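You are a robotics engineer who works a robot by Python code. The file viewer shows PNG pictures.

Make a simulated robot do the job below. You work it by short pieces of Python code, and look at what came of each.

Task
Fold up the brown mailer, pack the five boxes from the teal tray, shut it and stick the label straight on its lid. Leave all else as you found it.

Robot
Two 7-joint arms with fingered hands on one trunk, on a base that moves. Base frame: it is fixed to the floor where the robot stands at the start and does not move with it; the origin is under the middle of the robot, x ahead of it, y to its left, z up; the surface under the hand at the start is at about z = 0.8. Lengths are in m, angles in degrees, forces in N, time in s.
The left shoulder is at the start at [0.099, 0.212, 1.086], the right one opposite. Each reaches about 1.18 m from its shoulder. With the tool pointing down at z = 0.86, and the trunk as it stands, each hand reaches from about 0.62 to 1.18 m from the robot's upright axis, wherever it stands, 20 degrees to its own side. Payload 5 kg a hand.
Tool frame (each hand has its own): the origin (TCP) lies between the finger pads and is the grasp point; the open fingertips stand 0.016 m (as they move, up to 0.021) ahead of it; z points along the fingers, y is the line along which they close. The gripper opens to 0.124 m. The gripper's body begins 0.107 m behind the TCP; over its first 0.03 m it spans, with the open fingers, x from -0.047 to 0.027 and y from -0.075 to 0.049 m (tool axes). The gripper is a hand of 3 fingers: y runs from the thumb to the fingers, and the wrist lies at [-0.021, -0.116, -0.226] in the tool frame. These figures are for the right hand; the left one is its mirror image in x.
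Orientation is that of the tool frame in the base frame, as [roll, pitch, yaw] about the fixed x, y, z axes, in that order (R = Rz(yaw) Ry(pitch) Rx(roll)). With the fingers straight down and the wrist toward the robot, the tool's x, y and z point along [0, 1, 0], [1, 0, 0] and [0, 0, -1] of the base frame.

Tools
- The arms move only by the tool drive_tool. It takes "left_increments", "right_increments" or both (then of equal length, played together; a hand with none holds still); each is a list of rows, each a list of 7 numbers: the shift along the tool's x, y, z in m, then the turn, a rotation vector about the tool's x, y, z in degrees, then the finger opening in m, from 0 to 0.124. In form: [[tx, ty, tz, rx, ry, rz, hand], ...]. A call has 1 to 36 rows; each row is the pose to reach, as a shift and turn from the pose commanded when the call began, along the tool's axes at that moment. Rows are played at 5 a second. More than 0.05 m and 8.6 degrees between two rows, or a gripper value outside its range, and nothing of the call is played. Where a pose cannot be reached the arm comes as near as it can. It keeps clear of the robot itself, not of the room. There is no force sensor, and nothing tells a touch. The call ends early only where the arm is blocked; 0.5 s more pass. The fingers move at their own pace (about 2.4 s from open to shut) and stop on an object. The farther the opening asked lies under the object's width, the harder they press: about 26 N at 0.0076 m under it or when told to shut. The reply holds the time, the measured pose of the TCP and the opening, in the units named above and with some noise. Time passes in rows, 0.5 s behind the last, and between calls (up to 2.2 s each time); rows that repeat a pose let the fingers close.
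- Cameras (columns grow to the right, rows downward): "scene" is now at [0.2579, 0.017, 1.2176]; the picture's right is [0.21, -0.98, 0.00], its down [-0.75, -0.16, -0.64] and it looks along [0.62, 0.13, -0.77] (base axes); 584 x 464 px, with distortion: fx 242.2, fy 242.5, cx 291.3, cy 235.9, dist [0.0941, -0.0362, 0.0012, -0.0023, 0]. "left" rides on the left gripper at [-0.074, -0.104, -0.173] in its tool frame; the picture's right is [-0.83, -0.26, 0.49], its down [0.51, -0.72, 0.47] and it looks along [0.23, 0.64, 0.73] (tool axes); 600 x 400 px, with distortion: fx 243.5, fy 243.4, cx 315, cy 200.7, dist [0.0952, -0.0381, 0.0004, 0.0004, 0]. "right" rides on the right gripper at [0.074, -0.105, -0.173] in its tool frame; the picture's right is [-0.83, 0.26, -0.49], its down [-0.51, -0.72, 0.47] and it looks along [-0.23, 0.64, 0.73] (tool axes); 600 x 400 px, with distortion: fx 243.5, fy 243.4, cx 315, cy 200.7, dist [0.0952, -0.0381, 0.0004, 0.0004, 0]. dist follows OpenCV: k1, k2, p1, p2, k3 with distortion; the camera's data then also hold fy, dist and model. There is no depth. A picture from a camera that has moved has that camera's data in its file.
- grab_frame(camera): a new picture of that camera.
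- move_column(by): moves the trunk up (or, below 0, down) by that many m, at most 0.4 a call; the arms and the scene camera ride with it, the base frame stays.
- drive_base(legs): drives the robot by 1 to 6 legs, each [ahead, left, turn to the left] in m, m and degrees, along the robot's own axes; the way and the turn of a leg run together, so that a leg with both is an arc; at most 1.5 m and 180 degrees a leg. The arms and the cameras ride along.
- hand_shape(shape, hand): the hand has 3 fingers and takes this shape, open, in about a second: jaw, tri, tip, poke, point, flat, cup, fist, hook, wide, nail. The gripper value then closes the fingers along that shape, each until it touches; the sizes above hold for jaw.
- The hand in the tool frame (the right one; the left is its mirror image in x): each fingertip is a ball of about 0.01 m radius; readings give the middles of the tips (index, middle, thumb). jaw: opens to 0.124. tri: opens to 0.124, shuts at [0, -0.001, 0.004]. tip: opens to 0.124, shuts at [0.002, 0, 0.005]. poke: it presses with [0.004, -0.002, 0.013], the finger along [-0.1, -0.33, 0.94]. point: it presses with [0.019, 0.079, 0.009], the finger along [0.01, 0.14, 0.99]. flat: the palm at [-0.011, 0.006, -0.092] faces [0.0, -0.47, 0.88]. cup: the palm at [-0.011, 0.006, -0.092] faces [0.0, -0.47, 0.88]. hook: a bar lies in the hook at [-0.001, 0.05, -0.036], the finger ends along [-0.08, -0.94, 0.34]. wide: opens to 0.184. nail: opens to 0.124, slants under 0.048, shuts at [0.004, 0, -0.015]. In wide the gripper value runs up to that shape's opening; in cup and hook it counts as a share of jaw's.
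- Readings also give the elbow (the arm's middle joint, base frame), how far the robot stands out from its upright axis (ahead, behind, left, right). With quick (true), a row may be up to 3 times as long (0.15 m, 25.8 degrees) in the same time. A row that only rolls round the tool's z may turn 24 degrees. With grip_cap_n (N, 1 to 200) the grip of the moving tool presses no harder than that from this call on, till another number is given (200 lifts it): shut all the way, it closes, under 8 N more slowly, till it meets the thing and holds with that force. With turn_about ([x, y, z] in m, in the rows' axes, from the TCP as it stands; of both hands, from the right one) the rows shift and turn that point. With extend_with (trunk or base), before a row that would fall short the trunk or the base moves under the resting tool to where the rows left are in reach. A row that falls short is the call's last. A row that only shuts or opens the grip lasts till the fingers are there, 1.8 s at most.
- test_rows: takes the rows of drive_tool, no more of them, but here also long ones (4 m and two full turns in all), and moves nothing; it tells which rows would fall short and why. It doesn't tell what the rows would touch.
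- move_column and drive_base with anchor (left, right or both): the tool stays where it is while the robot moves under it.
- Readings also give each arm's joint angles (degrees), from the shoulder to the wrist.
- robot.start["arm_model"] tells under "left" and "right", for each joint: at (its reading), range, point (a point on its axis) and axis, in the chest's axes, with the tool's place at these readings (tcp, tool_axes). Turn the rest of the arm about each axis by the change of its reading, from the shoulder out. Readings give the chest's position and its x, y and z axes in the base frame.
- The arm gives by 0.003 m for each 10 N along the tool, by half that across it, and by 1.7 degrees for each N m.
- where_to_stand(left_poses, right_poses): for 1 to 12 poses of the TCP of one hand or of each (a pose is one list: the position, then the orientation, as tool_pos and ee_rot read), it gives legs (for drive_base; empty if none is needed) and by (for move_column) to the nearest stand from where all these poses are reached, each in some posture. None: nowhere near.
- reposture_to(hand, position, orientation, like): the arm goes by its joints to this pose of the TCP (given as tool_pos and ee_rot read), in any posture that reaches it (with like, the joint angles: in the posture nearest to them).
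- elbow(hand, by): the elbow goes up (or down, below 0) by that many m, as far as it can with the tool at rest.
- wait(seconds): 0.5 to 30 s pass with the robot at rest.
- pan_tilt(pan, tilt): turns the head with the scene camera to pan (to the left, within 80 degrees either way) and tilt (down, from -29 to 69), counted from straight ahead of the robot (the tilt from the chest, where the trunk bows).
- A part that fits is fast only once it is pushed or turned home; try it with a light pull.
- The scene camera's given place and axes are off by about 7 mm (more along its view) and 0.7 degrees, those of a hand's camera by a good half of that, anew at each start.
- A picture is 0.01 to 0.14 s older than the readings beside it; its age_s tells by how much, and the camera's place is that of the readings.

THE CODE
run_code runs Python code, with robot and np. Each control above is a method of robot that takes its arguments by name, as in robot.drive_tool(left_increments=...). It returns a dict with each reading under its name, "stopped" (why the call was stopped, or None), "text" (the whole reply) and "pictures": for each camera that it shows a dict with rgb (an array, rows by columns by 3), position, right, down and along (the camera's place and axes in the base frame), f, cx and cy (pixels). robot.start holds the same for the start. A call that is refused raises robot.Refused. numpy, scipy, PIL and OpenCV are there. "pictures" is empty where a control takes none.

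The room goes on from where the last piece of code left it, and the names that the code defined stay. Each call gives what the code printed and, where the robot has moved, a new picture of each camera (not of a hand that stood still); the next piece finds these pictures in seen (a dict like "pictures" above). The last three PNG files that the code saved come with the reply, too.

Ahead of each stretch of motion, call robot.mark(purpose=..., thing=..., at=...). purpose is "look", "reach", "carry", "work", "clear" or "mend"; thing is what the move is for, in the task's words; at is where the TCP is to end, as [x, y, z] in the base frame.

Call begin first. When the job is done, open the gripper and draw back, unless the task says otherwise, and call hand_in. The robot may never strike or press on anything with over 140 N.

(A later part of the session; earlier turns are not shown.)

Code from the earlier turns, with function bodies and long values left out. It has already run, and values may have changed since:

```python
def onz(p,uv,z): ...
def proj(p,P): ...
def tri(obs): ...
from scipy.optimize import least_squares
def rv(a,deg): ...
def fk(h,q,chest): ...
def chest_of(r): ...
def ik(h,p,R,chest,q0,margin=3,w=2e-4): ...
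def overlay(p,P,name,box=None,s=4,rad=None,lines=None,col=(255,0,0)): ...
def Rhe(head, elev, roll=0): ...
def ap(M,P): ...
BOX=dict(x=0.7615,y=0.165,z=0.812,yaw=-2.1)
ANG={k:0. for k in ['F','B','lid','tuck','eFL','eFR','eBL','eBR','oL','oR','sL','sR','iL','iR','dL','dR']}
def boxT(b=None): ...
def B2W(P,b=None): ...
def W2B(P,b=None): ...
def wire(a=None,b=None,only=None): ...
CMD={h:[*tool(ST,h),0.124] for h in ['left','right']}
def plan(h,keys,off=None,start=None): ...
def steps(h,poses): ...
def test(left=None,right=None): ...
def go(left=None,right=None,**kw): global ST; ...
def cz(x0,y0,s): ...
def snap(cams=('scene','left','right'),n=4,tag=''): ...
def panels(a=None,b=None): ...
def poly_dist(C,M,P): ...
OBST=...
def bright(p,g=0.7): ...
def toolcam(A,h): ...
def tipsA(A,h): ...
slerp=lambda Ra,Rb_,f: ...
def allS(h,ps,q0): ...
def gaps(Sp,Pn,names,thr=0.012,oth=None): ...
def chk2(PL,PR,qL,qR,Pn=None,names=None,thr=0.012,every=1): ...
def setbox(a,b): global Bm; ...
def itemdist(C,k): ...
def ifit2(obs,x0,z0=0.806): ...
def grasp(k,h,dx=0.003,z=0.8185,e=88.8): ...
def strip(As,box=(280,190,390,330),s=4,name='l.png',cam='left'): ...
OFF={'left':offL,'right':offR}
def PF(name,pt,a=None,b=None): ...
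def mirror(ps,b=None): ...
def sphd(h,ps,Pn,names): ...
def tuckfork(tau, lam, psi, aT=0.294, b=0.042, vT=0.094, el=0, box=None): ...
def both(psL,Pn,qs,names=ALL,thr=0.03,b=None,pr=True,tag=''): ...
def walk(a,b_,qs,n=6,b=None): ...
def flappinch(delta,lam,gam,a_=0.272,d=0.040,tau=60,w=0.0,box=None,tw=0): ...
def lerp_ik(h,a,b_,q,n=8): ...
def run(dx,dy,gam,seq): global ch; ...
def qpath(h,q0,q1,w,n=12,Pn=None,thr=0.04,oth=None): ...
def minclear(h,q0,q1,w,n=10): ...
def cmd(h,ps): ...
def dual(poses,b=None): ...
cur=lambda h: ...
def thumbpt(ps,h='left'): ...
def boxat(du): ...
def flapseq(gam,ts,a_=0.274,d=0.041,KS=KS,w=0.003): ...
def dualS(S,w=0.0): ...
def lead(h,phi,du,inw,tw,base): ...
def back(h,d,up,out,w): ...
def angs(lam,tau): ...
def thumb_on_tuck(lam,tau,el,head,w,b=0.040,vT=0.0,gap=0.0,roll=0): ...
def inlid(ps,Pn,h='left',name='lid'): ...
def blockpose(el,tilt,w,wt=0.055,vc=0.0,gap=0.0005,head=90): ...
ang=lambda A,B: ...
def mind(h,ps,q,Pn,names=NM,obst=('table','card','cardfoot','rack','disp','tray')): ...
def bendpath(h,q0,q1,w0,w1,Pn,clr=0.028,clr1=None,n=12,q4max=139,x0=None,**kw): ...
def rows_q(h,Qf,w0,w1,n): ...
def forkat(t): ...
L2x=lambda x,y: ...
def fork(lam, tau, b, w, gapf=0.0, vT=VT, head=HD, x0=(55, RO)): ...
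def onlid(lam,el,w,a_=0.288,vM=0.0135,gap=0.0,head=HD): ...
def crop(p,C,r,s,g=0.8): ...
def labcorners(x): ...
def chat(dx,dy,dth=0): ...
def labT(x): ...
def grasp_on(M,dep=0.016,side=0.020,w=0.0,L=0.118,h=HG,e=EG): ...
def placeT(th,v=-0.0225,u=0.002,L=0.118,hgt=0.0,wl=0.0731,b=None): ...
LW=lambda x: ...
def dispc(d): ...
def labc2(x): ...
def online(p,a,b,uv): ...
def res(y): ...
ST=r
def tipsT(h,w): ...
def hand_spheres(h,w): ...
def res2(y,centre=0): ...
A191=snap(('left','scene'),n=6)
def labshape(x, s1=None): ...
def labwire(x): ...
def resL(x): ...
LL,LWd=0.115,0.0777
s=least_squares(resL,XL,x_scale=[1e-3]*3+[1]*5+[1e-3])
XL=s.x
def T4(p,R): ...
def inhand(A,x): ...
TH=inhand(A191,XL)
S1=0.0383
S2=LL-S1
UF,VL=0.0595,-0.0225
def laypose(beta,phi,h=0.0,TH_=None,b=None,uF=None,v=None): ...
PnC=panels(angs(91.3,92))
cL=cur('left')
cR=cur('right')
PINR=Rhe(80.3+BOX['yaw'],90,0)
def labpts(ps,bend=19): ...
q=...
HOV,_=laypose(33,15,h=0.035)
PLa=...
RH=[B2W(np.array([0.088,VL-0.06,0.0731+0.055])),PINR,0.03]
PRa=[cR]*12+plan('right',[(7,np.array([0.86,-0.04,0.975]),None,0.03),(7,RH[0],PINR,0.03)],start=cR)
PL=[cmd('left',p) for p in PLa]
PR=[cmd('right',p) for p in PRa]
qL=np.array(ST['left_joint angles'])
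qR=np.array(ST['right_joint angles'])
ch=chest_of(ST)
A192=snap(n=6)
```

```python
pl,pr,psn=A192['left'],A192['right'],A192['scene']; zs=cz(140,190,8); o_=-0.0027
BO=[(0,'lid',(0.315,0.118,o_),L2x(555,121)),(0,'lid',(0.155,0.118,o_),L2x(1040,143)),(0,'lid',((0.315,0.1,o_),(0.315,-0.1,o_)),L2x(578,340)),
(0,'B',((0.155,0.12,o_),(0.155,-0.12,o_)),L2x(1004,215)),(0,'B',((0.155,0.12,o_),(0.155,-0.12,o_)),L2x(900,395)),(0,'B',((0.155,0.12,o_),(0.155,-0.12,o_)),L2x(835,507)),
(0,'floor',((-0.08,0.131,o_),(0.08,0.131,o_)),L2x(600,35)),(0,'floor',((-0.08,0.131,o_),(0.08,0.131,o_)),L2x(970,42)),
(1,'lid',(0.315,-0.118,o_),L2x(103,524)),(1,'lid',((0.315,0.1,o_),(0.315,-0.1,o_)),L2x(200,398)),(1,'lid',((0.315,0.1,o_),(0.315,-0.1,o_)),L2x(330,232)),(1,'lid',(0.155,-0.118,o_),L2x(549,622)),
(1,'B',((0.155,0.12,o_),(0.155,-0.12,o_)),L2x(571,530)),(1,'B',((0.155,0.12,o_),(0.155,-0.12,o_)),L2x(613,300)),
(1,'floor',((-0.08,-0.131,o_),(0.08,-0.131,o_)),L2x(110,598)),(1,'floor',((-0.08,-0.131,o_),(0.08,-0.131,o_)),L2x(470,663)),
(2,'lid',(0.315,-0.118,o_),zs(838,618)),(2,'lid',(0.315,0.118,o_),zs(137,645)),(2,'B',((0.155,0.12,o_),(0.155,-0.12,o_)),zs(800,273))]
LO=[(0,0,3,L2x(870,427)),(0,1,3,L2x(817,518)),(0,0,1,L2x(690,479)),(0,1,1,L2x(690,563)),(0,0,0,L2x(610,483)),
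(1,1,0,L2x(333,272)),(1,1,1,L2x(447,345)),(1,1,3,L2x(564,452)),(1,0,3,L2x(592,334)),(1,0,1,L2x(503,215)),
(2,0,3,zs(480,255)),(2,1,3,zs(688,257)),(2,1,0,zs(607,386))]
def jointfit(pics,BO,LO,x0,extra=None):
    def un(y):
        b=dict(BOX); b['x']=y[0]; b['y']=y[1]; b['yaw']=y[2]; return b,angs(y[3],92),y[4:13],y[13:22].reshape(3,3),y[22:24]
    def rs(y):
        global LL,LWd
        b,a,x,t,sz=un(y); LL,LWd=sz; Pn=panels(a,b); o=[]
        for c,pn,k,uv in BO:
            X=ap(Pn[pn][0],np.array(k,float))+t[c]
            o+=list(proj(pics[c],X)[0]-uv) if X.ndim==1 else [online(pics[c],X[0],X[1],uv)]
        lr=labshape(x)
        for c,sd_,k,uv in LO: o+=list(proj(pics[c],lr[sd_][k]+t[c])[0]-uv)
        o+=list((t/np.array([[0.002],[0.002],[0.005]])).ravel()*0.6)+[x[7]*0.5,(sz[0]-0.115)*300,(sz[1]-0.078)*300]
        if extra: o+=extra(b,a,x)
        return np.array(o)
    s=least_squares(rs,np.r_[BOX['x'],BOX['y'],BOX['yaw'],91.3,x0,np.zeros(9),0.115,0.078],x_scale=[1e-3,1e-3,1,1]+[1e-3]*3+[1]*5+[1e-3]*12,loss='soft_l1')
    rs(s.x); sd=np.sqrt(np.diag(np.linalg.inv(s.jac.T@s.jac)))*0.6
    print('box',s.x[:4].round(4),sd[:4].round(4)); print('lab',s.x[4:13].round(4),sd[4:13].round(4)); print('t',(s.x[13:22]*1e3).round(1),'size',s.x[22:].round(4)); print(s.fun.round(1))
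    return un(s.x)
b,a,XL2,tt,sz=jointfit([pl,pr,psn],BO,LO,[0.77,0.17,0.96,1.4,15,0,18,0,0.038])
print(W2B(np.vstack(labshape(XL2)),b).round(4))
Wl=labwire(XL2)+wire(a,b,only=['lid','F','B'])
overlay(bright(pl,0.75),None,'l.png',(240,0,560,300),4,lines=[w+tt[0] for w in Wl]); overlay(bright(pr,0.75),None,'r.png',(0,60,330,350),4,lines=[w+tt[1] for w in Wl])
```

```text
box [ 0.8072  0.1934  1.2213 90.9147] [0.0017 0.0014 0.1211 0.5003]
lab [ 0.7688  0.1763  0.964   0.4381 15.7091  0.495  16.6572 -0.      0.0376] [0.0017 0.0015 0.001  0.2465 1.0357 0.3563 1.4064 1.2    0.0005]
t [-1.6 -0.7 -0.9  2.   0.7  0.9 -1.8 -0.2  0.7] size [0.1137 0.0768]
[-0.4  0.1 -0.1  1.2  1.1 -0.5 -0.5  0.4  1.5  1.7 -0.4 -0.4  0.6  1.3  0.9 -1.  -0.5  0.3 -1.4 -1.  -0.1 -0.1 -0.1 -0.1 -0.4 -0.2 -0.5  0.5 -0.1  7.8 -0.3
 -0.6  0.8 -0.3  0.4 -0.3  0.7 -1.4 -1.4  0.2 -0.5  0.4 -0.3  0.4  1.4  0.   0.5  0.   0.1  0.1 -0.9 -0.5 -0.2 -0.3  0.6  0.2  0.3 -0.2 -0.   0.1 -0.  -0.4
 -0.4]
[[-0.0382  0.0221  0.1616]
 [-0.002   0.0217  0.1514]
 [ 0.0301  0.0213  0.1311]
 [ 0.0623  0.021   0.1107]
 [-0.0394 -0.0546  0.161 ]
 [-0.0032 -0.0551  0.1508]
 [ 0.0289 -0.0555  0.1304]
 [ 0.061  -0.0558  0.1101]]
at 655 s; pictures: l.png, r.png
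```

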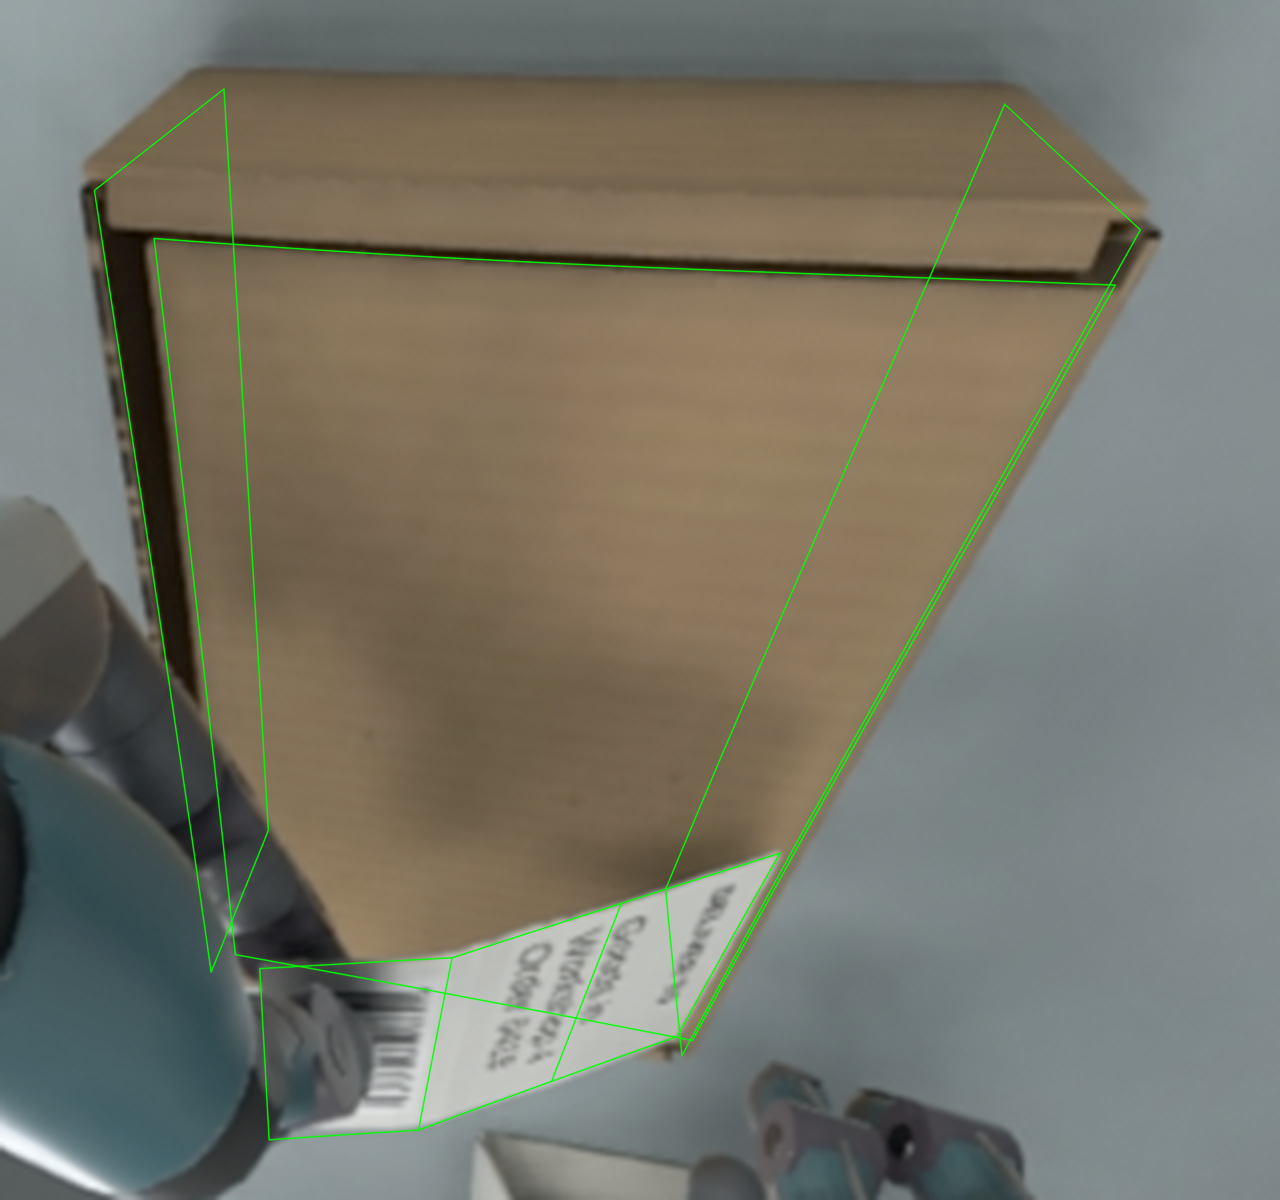

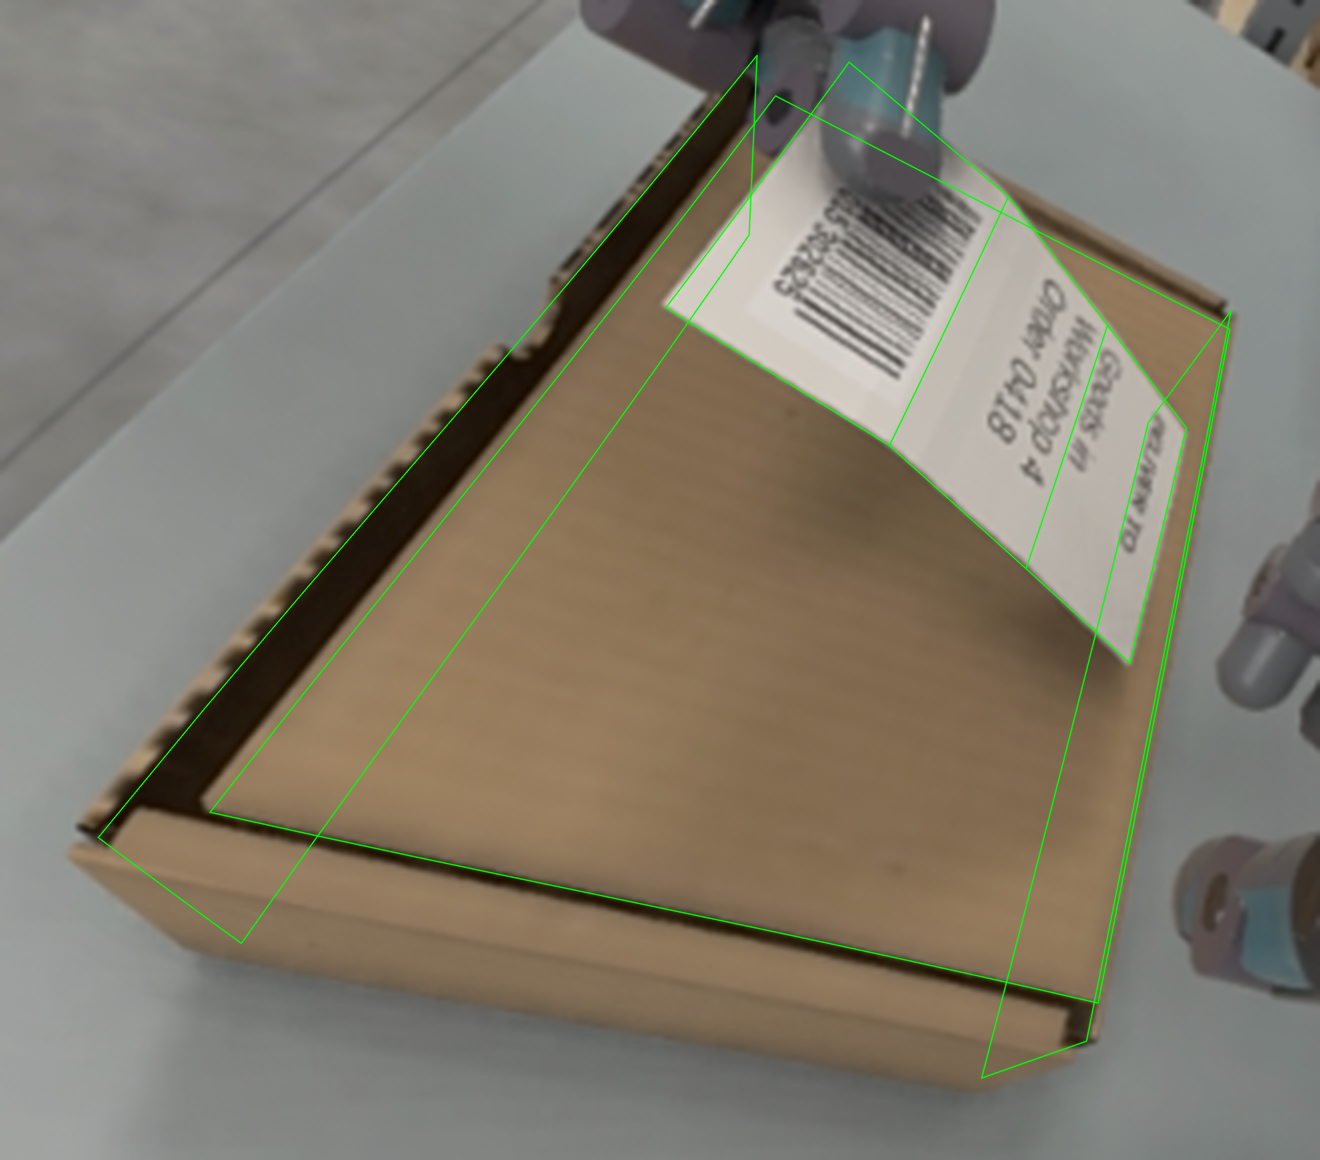

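```python
setbox(a,b); PnC=panels()
offL=np.array([-0.0014,-0.0024,0.0014]); OFF['left']=offL; offR=np.array([0.0015,-0.002,0.0022]); OFF['right']=offR
cL=cur('left'); cR=cur('right')
TH=np.linalg.inv(T4(cL[0],cL[1]))@T4(XL2[:3],rv([0,0,1],XL2[3])@rv([0,1,0],XL2[4])@rv([1,0,0],XL2[5])); S1=XL2[8]; S2=LL-S1; UF=0.059
print(S1,S2,BOX,ANG['lid'])
KK=[(32.4,15.7,0.030),(32.4,15.8,0.020),(32.4,16,0.010),(32.4,16.3,0.003),(31,17,0),(28,19,0),(24.5,21.5,0),(21,24.5,0),(17.5,28,0),(14.5,31.5,0)]
PLa=[laypose(*k)[0] for k in KK]
for i,f in enumerate((0.35,0.7)):
    t=laypose(32.4,15.7,0.0375)[0]; PLa[i][0]=PLa[i][0]+(cL[0]-t[0])*(1-f); PLa[i][1]=slerp(cL[1],PLa[i][1],f)
PINR=Rhe(80.3+BOX['yaw'],90,0)
def presspose(u,h=0.0,v=VL,w=0.03,lam=None):
    # index and thumb at u, ball bottoms h over the lid
    t=tipsT('right',w)@PINR.T; m=(t[0]+t[2])/2; wl=0.0731-(0.0835-u)*np.tan(np.radians((lam or (ANG['lid']+ANG['B']-90))-90))
    return [B2W(np.array([u,v,wl+0.0004+0.0098+h]))-m,PINR,w]
RH2=presspose(0.036,0.028)
PRa=[cR]*3+plan('right',[(7,RH2[0],PINR,0.03)],start=cR)
PL=[cmd('left',p) for p in PLa]; PR=[cmd('right',p) for p in PRa]
print(steps('left',PL),steps('right',PR))
q1,q2=chk2(PL,PR,qL,qR,Pn=PnC,names=['F','B','lid'],thr=0.05)
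```

```text
0.03758201818438114 0.07611164608571955 {'x': 0.8072375060261433, 'y': 0.19339158984866392, 'z': 0.8027, 'yaw': 1.2213322237891742} 92.29054790808608
(np.float64(0.01030225011718726), np.float64(3.5000000000000098)) (np.float64(0.01381102100771267), np.float64(0.0274923205145787))
0 L [ 72  77 -71 115 -68  50 -26] 0.0 {'in-F': 41, 'in-lid': 39, 'mi-F': 43, 'mi-lid': 45} R [ 118   13 -121   83  -56   29  147] 0.0 {'in-B': 41, 'in-lid': 41, 'mi-B': 47, 'mi-lid': 47, 'th-B': 41, 'th-lid': 41}
1 L [ 71  76 -71 115 -69  49 -26] 0.0 {'in-F': 32, 'in-lid': 29, 'mi-F': 32, 'mi-lid': 35, 'pa-F': 49} R [ 118   13 -121   83  -56   29  147] 0.0 {'in-B': 41, 'in-lid': 41, 'mi-B': 47, 'mi-lid': 47, 'th-B': 41, 'th-lid': 41}
2 L [ 71  76 -72 115 -69  48 -26] 0.0 {'in-F': 22, 'in-lid': 19, 'mi-F': 23, 'mi-lid': 26, 'pa-F': 39, 'pa-lid': 43} R [ 118   13 -121   83  -56   29  147] 0.0 {'in-B': 41, 'in-lid': 41, 'mi-B': 47, 'mi-lid': 47, 'th-B': 41, 'th-lid': 41}
3 L [ 70  76 -72 114 -69  48 -27] 0.0 {'in-F': 17, 'in-lid': 12, 'mi-F': 16, 'mi-lid': 20, 'pa-F': 33, 'pa-lid': 36} R [ 118   12 -121   83  -56   28  148] 0.0 {'in-B': 39, 'in-lid': 39, 'mi-B': 44, 'mi-lid': 44, 'th-B': 40, 'th-lid': 40}
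4 L [ 70  75 -72 114 -69  48 -27] 0.0 {'in-F': 13, 'in-lid': 9, 'mi-F': 12, 'mi-lid': 17, 'th-lid': 46, 'pa-F': 29, 'pa-lid': 33} R [ 119   12 -122   84  -56   27  149] 0.0 {'in-B': 38, 'in-lid': 37, 'mi-B': 39, 'mi-lid': 39, 'th-B': 39, 'th-lid': 38}
5 L [ 71  75 -72 113 -68  50 -26] 0.0 {'in-F': 10, 'in-lid': 7, 'mi-F': 12, 'mi-lid': 17, 'th-lid': 43, 'pa-F': 29, 'pa-lid': 33} R [ 119   10 -123   85  -57   25  151] 0.0 {'in-B': 38, 'in-lid': 35, 'mi-B': 35, 'mi-lid': 35, 'th-B': 39, 'th-lid': 36}
6 L [ 71  74 -72 112 -67  52 -25] 0.0 {'in-F': 8, 'in-lid': 6, 'mi-F': 12, 'mi-lid': 17, 'th-lid': 40, 'pa-F': 28, 'pa-lid': 33} R [ 120    9 -124   85  -57   24  153] 0.0 {'in-B': 40, 'in-lid': 33, 'mi-B': 33, 'mi-lid': 32, 'th-B': 40, 'th-lid': 33}
7 L [ 71  74 -72 111 -66  54 -24] 0.0 {'in-F': 6, 'in-lid': 5, 'mi-F': 12, 'mi-lid': 18, 'th-lid': 36, 'pa-F': 28, 'pa-lid': 33} R [ 121    8 -125   86  -58   23  154] 0.0 {'in-B': 43, 'in-lid': 31, 'mi-B': 32, 'mi-lid': 30, 'th-B': 43, 'th-lid': 31}
8 L [ 72  73 -73 110 -65  57 -22] 0.0 {'in-F': 4, 'in-lid': 5, 'mi-F': 13, 'mi-lid': 20, 'th-lid': 33, 'pa-F': 29, 'pa-lid': 34, 'th*in': 49} R [ 121    7 -126   87  -58   21  156] 0.0 {'in-B': 46, 'in-lid': 29, 'mi-B': 32, 'mi-lid': 28, 'th-B': 47, 'th-lid': 29}
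9 L [ 73  72 -73 108 -63  60 -21] 0.0 {'in-F': 4, 'in-lid': 5, 'mi-F': 14, 'mi-lid': 21, 'th-lid': 30, 'pa-F': 30, 'pa-lid': 35, 'th*in': 42} R [ 121    6 -126   87  -58   21  157] 0.0 {'in-B': 49, 'in-lid': 28, 'mi-B': 33, 'mi-lid': 27, 'th-B': 50, 'th-lid': 28}
at 655 s; pictures: none, as the robot has not moved
```

```python
KK=[(32.6,16,0.030),(33,16.5,0.020),(33.5,17.5,0.010),(34,18.5,0.003),(32,20.5,0),(29,23,0),(25.5,26,0),(22,29.5,0),(18.5,33,0),(15,36.5,0)]
PLa=[laypose(*k)[0] for k in KK]
for i,f in enumerate((0.35,0.7)):
    t=laypose(32.4,15.7,0.0375)[0]; PLa[i][0]=PLa[i][0]+(cL[0]-t[0])*(1-f); PLa[i][1]=slerp(cL[1],PLa[i][1],f)
PL=[cmd('left',p) for p in PLa]
q=qL.copy(); mm=[]
for ps in PLa:
    q,_,_=ik('left',ps[0],ps[1],ch,q); mm.append(mind('left',ps,q,PnC,names=['lid','F']).min())
print(np.round(mm,4)); assert min(mm)>0.0065
r=go(PL,PR)
qL=np.array(ST['left_joint angles']); qR=np.array(ST['right_joint angles']); ch=chest_of(ST)
A193=snap(n=6); print(ST['left_fingertips'],ST['left_width'])
def chainwire(c,b=None):
    y=boxT(b)[:3,1]*LWd/2; return [np.r_[c+y,(c-y)[::-1],(c+y)[:1]],np.array([c[1]+y,c[1]-y])]
Wl=chainwire(laypose(15,36.5)[1])
overlay(bright(A193['left'],0.75),None,'l.png',(240,60,540,340),4,lines=[w+tt[0] for w in Wl]); overlay(bright(A193['right'],0.75),None,'r.png',(60,60,380,340),4,lines=[w+tt[1] for w in Wl]); overlay(bright(A193['scene'],0.9),None,'s.png',(140,190,280,300),8,lines=None)
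```

```text
[0.0395 0.0303 0.0219 0.0166 0.0136 0.013  0.0123 0.0116 0.0106 0.0097]
left pos [0.7696 0.1902 0.9086] err mm [-1.8 -2.1 -1.3] rot err [ 0.  -0.3  0.1] w 0.0 tip q [ 74.  70. -74. 106. -61.  64. -19.] elb [0.4  0.59 1.2 ]
right pos [0.8498 0.1714 0.9215] err mm [ 3.4 -1.9  6.1] rot err [ 0.5  0.1 -0.2] w 0.0312 jaw q [ 121.    6. -126.   86.  -57.   21.  156.] elb [ 0.7  -0.29  1.38]
t 658.3 stopped None
["left joints allow a turn about the tool's z of: [100.0, -240.0]", "right joints allow a turn about the tool's z of: [10.0, -340.0]"]
[[-0.0038, 0.0061, 0.0049], [0.0124, -0.003, -0.0717], [0.0003, -0.0091, 0.0032]] 0.0
at 658 s; pictures: scene, right, left, l.png, r.png, s.png
```

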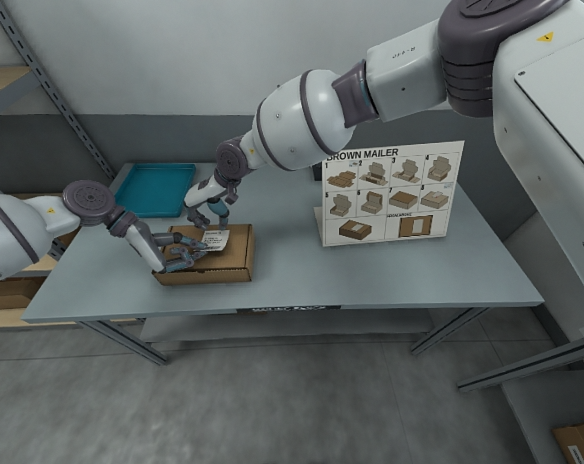

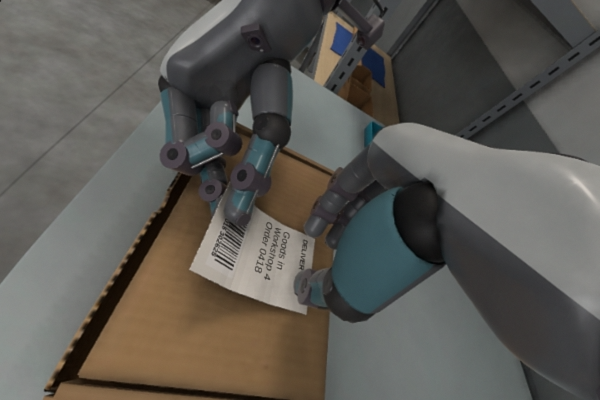

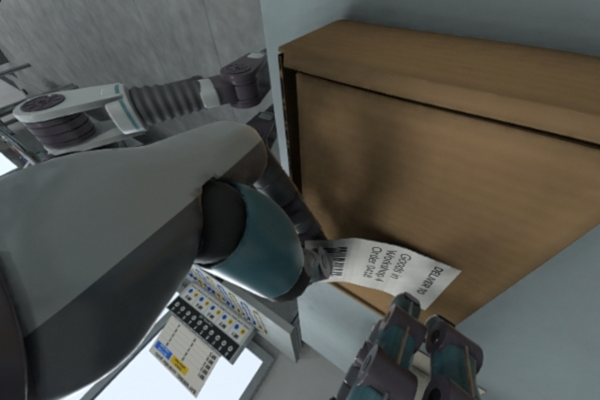

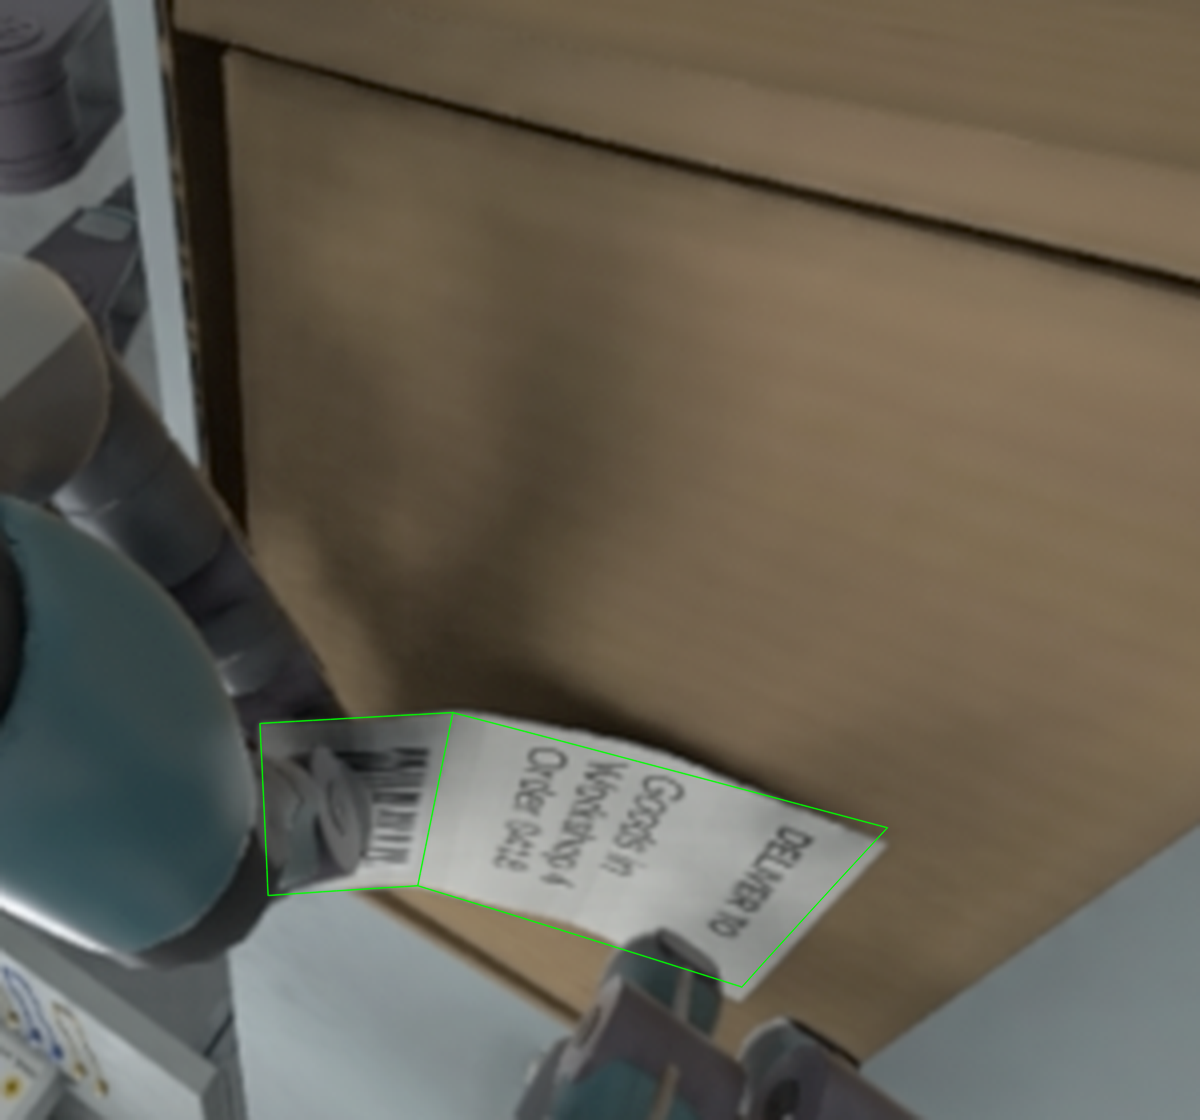

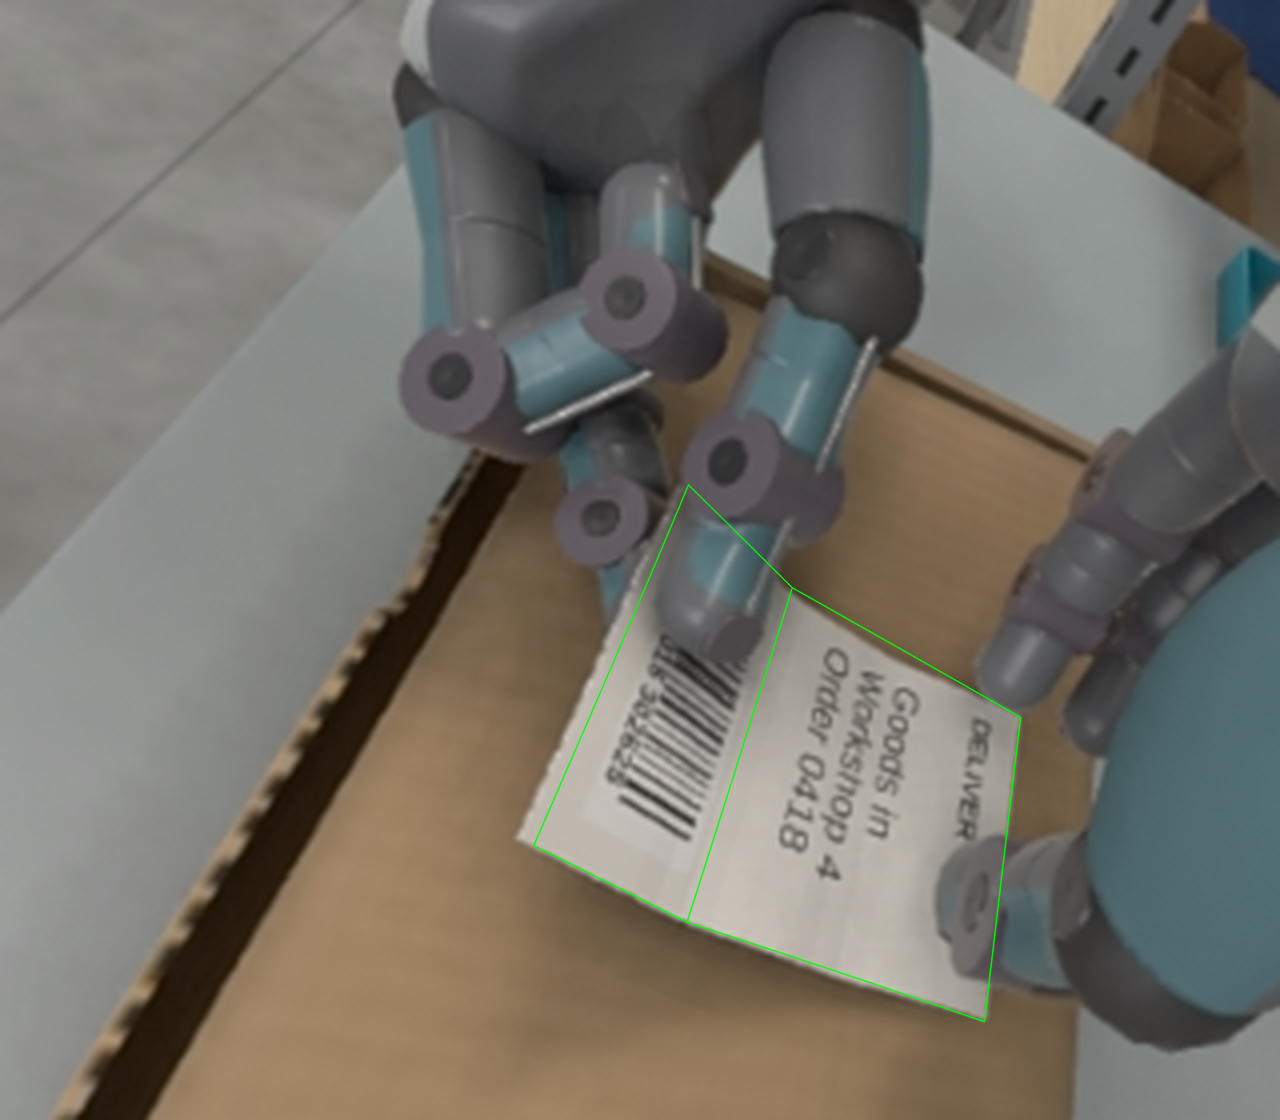

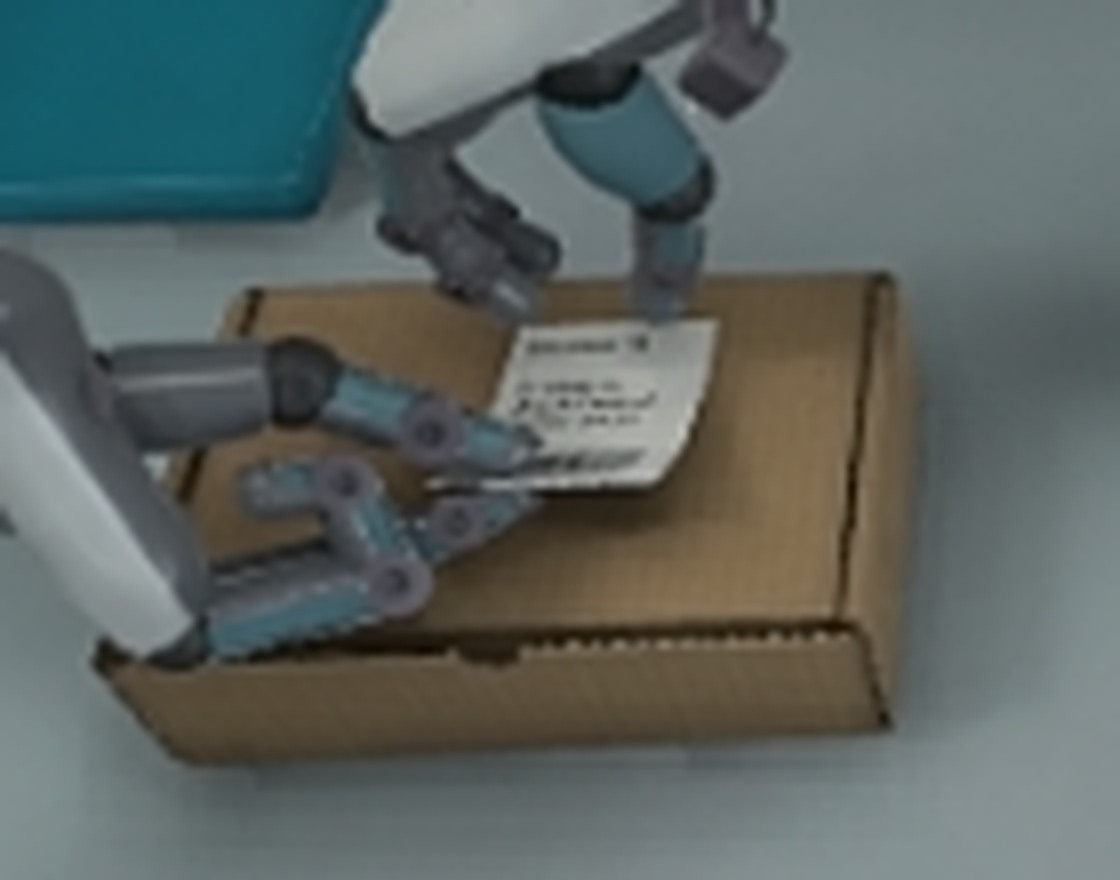

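```python
pl,pr=A193['left'],A193['right']; zl=cz(240,60,4); zr=cz(60,60,4); zt=0.8027+0.0731
def yawof(P,Q): d=P-Q; return np.degrees(np.arctan2(-d[0],d[1]))
for nm,p,z,FLu,FRu,B1,B2 in [('left',pl,zl,(885,845),(738,1000),(1200,838),(868,1058)),('right',pr,zr,(1020,716),(985,1020),(1094,790),(1076,1110))]:
    a_,b_=onz(p,z(*FLu),zt),onz(p,z(*FRu),zt); c_,d_=onz(p,z(*B1),zt),onz(p,z(*B2),zt)
    print(nm,W2B(a_).round(4),W2B(b_).round(4),'label',round(yawof(a_,b_),2),'back edge',round(yawof(c_,d_),2),W2B(c_).round(4))
print(W2B(tri([(pl,zl(885,845)),(pr,zr(1020,716))])[0]).round(4),W2B(tri([(pl,zl(738,1000)),(pr,zr(985,1020))])[0]).round(4))
for h in ('left','right'):
    p,R=toolcam(A193,h); print(h,((p-CMD[h][0])*1e3).round(1),round(ang(R,CMD[h][1]),2),W2B(tipsA(A193,h)).round(4).tolist())
print(ST['right_fingertips'])
```

```text
left [0.0586 0.0121 0.0731] [ 0.0583 -0.0657  0.0731] label 1.0 back edge 0.1 [0.0854 0.0444 0.0731]
right [0.0613 0.0172 0.0731] [ 0.0616 -0.0598  0.0731] label 1.43 back edge 1.46 [0.0867 0.0034 0.0731]
[0.0587 0.0153 0.076 ] [ 0.0585 -0.0606  0.0764]
left [-2.7 -4.3  0.8] 0.17 [[-0.0394, -0.0067, 0.0996], [-0.0678, 0.0504, 0.1459], [-0.0311, -0.0076, 0.1131]]
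right [ 2.7 -1.5  5.9] 0.66 [[0.0376, 0.0019, 0.1139], [0.061, -0.0013, 0.1138], [0.0366, -0.0482, 0.1155]]
[[0.008, 0.0233, 0.0049], [-0.0156, 0.0242, 0.0049], [0.0003, -0.0262, 0.0029]]
at 658 s; pictures: none, as the robot has not moved
```

```python
offR=np.array([0.0025,-0.0017,0.0055]); OFF['right']=offR
PINR=rv([0,0,1],BOX['yaw'])@rv([0,1,0],-3.5)@Rhe(81,91.8,0)
def presspose(u,h=0.0,v=VL,w=0.03,lam=None):
    t=np.array([[0.008,0.0083+w/2,0.0049],[-0.0156,0.0092+w/2,0.0049],[0.0003,-0.0112-w/2,0.0029]])@PINR.T; m=(t[0]+t[2])/2
    wl=0.0731-(0.0835-u)*np.tan(np.radians((lam or (ANG['lid']+ANG['B']-90))-90))
    return [B2W(np.array([u,v,wl+0.0003+0.0098+h]))-m,PINR,w]
pp=presspose(0.045,-0.0035); print(W2B(np.array(ST['right_fingertips'])@pp[1].T+pp[0]).round(4))
cR=cur('right')
PRa=plan('right',[(4,presspose(0.045,0.005)[0],PINR,0.03),(3,pp[0],PINR,0.03)],start=cR)+[pp]*2
PR=[cmd('right',p) for p in PRa]
chk2(None,PR,qL,qR,Pn=PnC,names=['lid'],thr=0.045,every=3)
robot.mark(purpose='work',thing='label',at=[float(v) for v in pp[0]])
r=go(None,PR)
qL=np.array(ST['left_joint angles']); qR=np.array(ST['right_joint angles']); ch=chest_of(ST)
A194=snap(n=6)
p,R=toolcam(A194,'right'); print(((p-CMD['right'][0])*1e3).round(1),W2B(tipsA(A194,'right')).round(4).tolist(),ST['right_fingertips'])
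overlay(bright(A194['left'],0.75),None,'l.png',(240,120,540,360),4,lines=None); overlay(bright(A194['right'],0.75),None,'r.png',(60,60,380,340),4,lines=None)
```

```text
[[ 0.0452  0.0025  0.0773]
 [ 0.0686 -0.0003  0.0787]
 [ 0.0448 -0.0475  0.0809]]
0 L [ 75  70 -74 106 -61  65 -19] 0.0 {'in-lid': 12, 'mi-lid': 27, 'th-lid': 32, 'pa-lid': 41, 'th*in': 41} R [ 122    5 -128   86  -58   20  157] 0.0 {'in-lid': 22, 'mi-lid': 22, 'th-lid': 23}
3 L [ 75  70 -74 106 -61  65 -19] 0.0 {'in-lid': 12, 'mi-lid': 27, 'th-lid': 32, 'pa-lid': 41, 'th*in': 43} R [ 122    3 -130   85  -60   17  158] 0.0 {'in-lid': 3, 'mi-lid': 4, 'th-lid': 5}
6 L [ 75  70 -74 106 -61  65 -19] 0.0 {'in-lid': 12, 'mi-lid': 27, 'th-lid': 32, 'pa-lid': 41, 'th*in': 43} R [ 121    3 -130   85  -60   17  158] 0.0 {'in-lid': -5, 'mi-lid': -4, 'th-lid': -3}
8 L [ 75  70 -74 106 -61  65 -19] 0.0 {'in-lid': 12, 'mi-lid': 27, 'th-lid': 32, 'pa-lid': 41, 'th*in': 43} R [ 121    3 -130   85  -60   17  158] 0.0 {'in-lid': -5, 'mi-lid': -4, 'th-lid': -3}
left pos [0.7696 0.19   0.9088] err mm [-1.8 -2.3 -1.1] rot err [ 0.  -0.3  0.1] w 0.0 tip q [ 74.  70. -74. 106. -61.  64. -19.] elb [0.4 0.6 1.2]
right pos [0.8567 0.175  0.8917] err mm [ 2.4  0.5 11.3] rot err [ 1.1  0.2 -0.4] w 0.0296 jaw q [ 121.    4. -130.   85.  -60.   17.  157.] elb [ 0.7  -0.27  1.38]
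t 660.6 stopped None
["right joints allow a turn about the tool's z of: [10.0, -240.0]"]
[ 3.  -1.7 10.4] [[0.0449, 0.0033, 0.0827], [0.0692, -0.0004, 0.084], [0.0455, -0.0468, 0.0842]] [[0.009, 0.0238, 0.0049], [-0.0156, 0.0242, 0.0049], [0.0001, -0.0255, 0.004]]
at 661 s; pictures: scene, right, l.png, r.png
```

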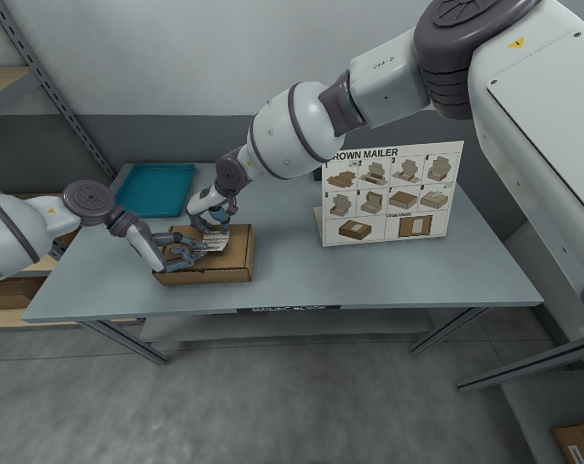

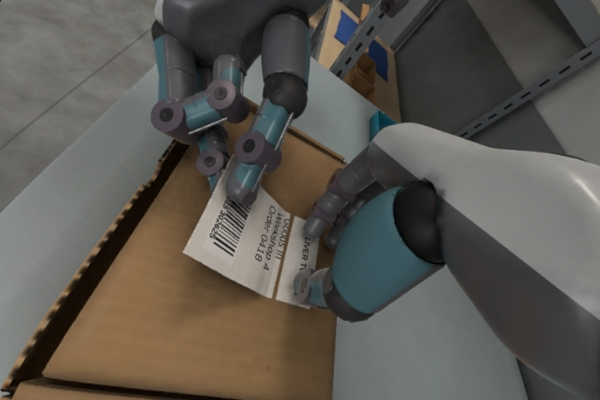

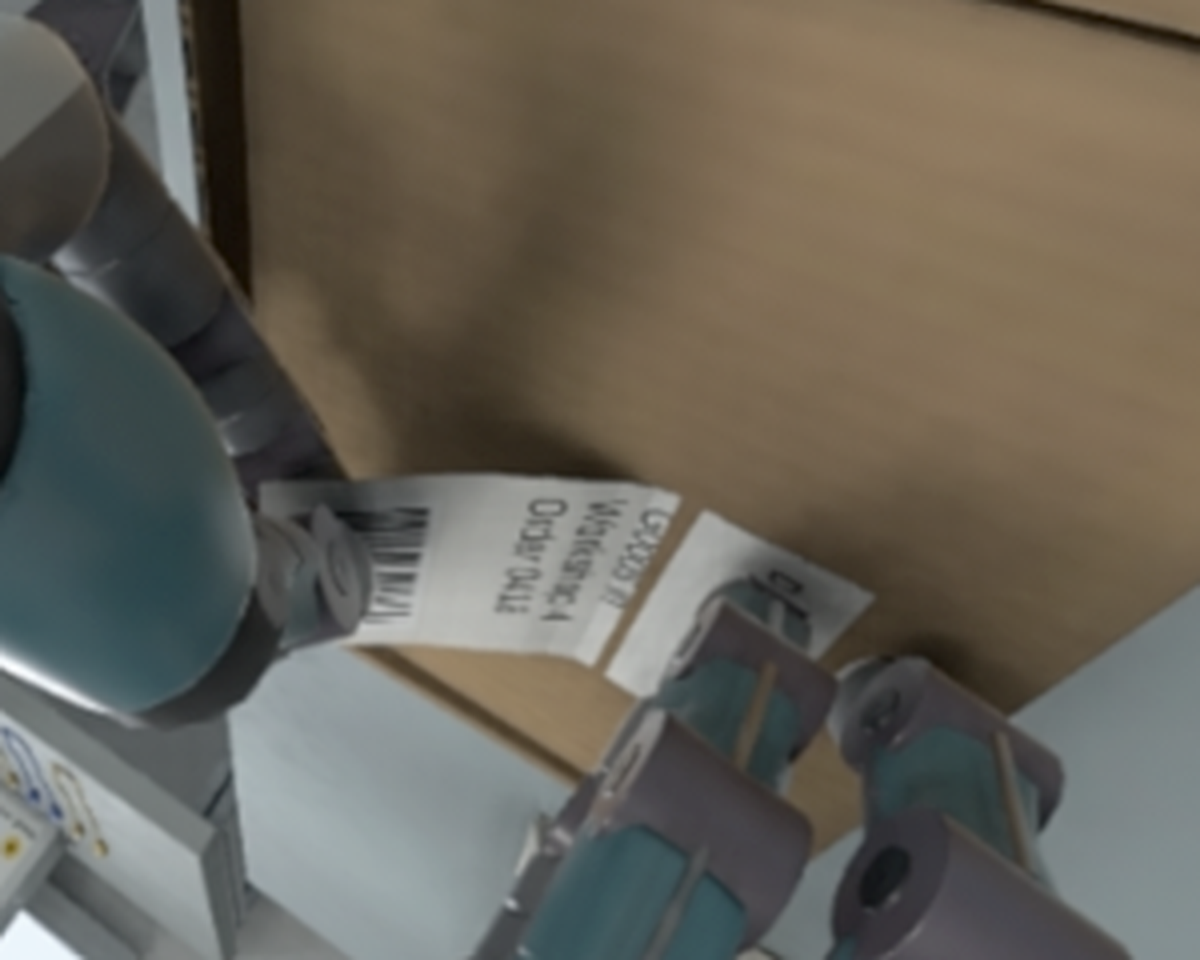

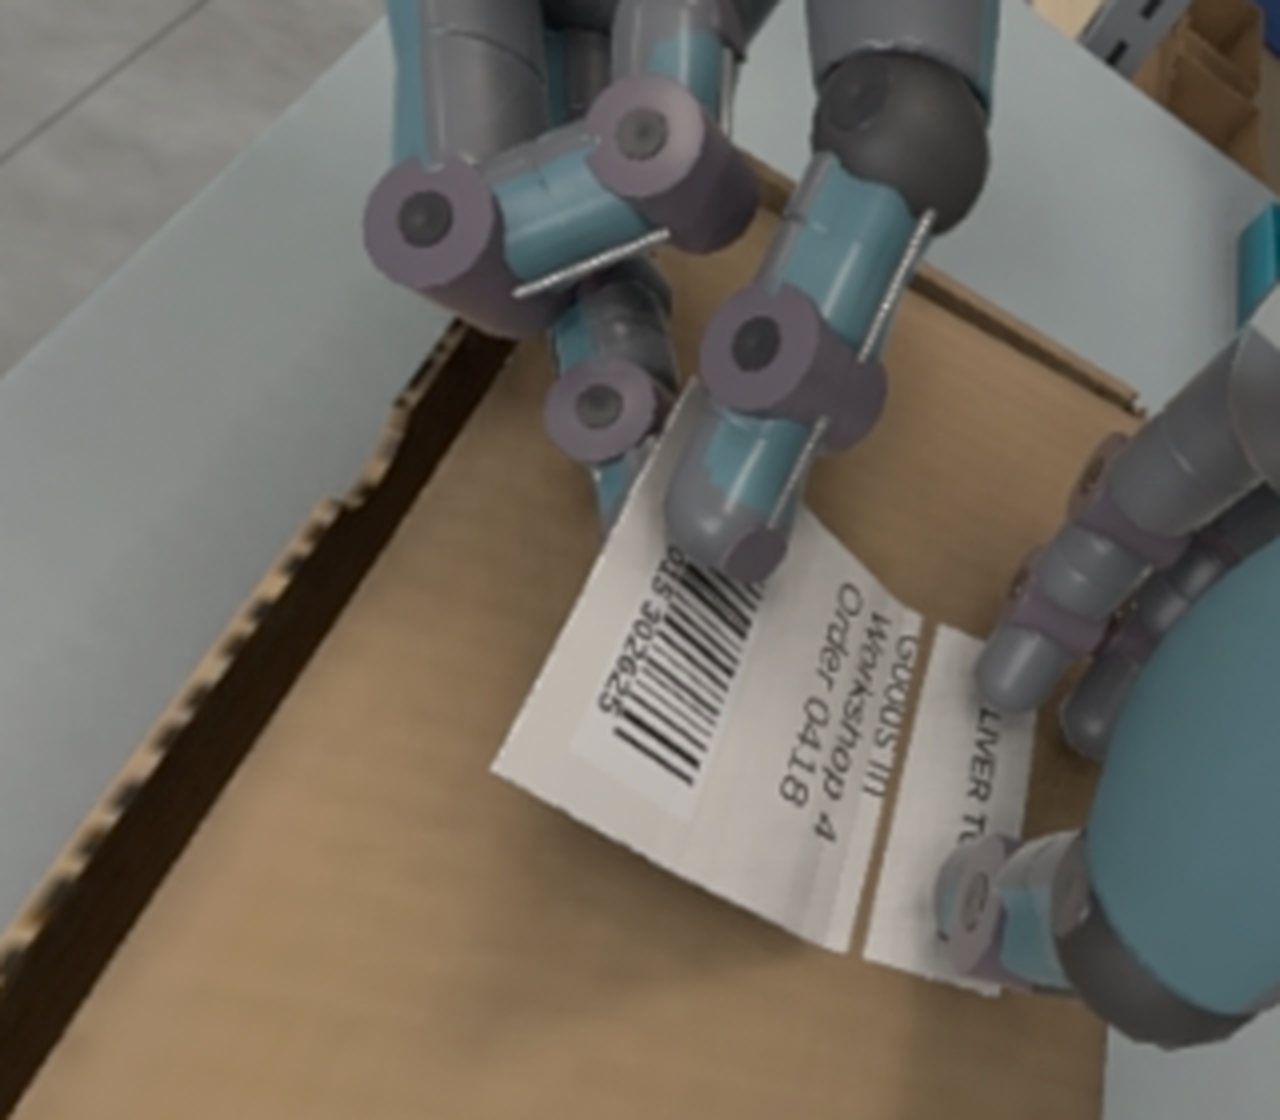

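```python
cL=cur('left'); cR=cur('right'); eu=boxT()[:3,0]; ev=boxT()[:3,1]; ez=np.array([0,0,1.])
Lend=[cL[0]-eu*0.085+ev*0.10+ez*0.045,slerp(cL[1],HOV[1],0.4),0.03]
PLa=[[cL[0],cL[1],0.008],[cL[0]-eu*0.002,cL[1],0.012]]+plan('left',[(4,cL[0]-eu*0.030+ev*0.004-ez*0.001,None,0.012),(3,cL[0]-eu*0.052+ev*0.02+ez*0.006,None,0.016),(6,Lend[0],Lend[1],0.03)],start=[cL[0]-eu*0.002,cL[1],0.012])
PRa=[[cR[0]+ez*0.0025,cR[1],0.03]]
PL=[cmd('left',p) for p in PLa]; PR=[cmd('right',p) for p in PRa]
print(steps('left',PL))
q1,q2=chk2(PL,PR,qL,qR,Pn=PnC,names=['lid','F','sL'],thr=0.03)
for p in PLa: print(W2B(tipsT('left',p[2])@p[1].T+p[0])[[0,2]].round(3).tolist())
```

```text
(np.float64(0.020472049478635852), np.float64(2.2226482771993425))
0 L [ 75  70 -74 106 -61  65 -19] 0.0 {'in-lid': 11, 'in-F': 9, 'mi-lid': 27, 'mi-F': 22} R [ 121    3 -130   85  -60   17  158] 0.0 {'in-lid': -3, 'mi-lid': -2, 'th-lid': -1}
1 L [ 75  70 -74 106 -61  65 -19] 0.0 {'in-lid': 11, 'in-F': 8, 'mi-lid': 28, 'mi-F': 22} R [ 121    3 -130   85  -60   17  158] 0.0 {'in-lid': -3, 'mi-lid': -2, 'th-lid': -1}
2 L [ 74  71 -74 107 -61  64 -19] 0.0 {'in-lid': 11, 'in-F': 7, 'mi-F': 24} R [ 121    3 -130   85  -60   17  158] 0.0 {'in-lid': -3, 'mi-lid': -2, 'th-lid': -1}
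3 L [ 74  71 -74 108 -61  64 -19] 0.0 {'in-lid': 11, 'in-F': 8, 'mi-F': 28} R [ 121    3 -130   85  -60   17  158] 0.0 {'in-lid': -3, 'mi-lid': -2, 'th-lid': -1}
4 L [ 74  72 -74 109 -61  63 -19] 0.0 {'in-lid': 12, 'in-F': 8} R [ 121    3 -130   85  -60   17  158] 0.0 {'in-lid': -3, 'mi-lid': -2, 'th-lid': -1}
5 L [ 73  73 -74 110 -61  63 -19] 0.0 {'in-lid': 13, 'in-F': 9} R [ 121    3 -130   85  -60   17  158] 0.0 {'in-lid': -3, 'mi-lid': -2, 'th-lid': -1}
6 L [ 73  74 -74 111 -61  62 -19] 0.0 {'in-lid': 15, 'in-F': 11} R [ 121    3 -130   85  -60   17  158] 0.0 {'in-lid': -3, 'mi-lid': -2, 'th-lid': -1}
7 L [ 73  75 -74 111 -60  62 -19] 0.0 {'in-lid': 21, 'in-F': 15} R [ 121    3 -130   85  -60   17  158] 0.0 {'in-lid': -3, 'mi-lid': -2, 'th-lid': -1}
8 L [ 72  76 -74 112 -60  62 -20] 0.0 {'in-lid': 27, 'in-F': 20} R [ 121    3 -130   85  -60   17  158] 0.0 {'in-lid': -3, 'mi-lid': -2, 'th-lid': -1}
9 L [ 72  78 -74 113 -59  62 -21] 0.0 {'in-F': 26} R [ 121    3 -130   85  -60   17  158] 0.0 {'in-lid': -3, 'mi-lid': -2, 'th-lid': -1}
10 L [ 72  80 -74 114 -59  62 -23] 0.0 {} R [ 121    3 -130   85  -60   17  158] 0.0 {'in-lid': -3, 'mi-lid': -2, 'th-lid': -1}
11 L [ 72  82 -74 114 -58  62 -25] 0.0 {} R [ 121    3 -130   85  -60   17  158] 0.0 {'in-lid': -3, 'mi-lid': -2, 'th-lid': -1}
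12 L [ 71  84 -73 115 -57  61 -27] 0.0 {} R [ 121    3 -130   85  -60   17  158] 0.0 {'in-lid': -3, 'mi-lid': -2, 'th-lid': -1}
13 L [ 71  86 -73 115 -56  60 -30] 0.0 {} R [ 121    3 -130   85  -60   17  158] 0.0 {'in-lid': -3, 'mi-lid': -2, 'th-lid': -1}
14 L [ 71  89 -73 116 -55  60 -34] 0.0 {} R [ 121    3 -130   85  -60   17  158] 0.0 {'in-lid': -3, 'mi-lid': -2, 'th-lid': -1}
[[-0.045, -0.006, 0.096], [-0.024, -0.006, 0.116]]
[[-0.049, -0.006, 0.094], [-0.025, -0.006, 0.117]]
[[-0.056, -0.005, 0.094], [-0.032, -0.006, 0.117]]
[[-0.063, -0.004, 0.093], [-0.039, -0.005, 0.116]]
[[-0.07, -0.003, 0.093], [-0.046, -0.004, 0.116]]
[[-0.077, -0.002, 0.093], [-0.053, -0.002, 0.116]]
[[-0.084, 0.002, 0.094], [-0.06, 0.001, 0.118]]
[[-0.093, 0.007, 0.096], [-0.067, 0.007, 0.121]]
[[-0.1, 0.014, 0.099], [-0.074, 0.014, 0.125]]
[[-0.107, 0.023, 0.102], [-0.079, 0.022, 0.129]]
[[-0.114, 0.033, 0.106], [-0.085, 0.032, 0.135]]
[[-0.12, 0.046, 0.111], [-0.09, 0.045, 0.142]]
[[-0.126, 0.06, 0.117], [-0.095, 0.059, 0.151]]
[[-0.131, 0.077, 0.124], [-0.099, 0.076, 0.16]]
[[-0.135, 0.095, 0.131], [-0.104, 0.093, 0.171]]
at 661 s; pictures: none, as the robot has not moved
```

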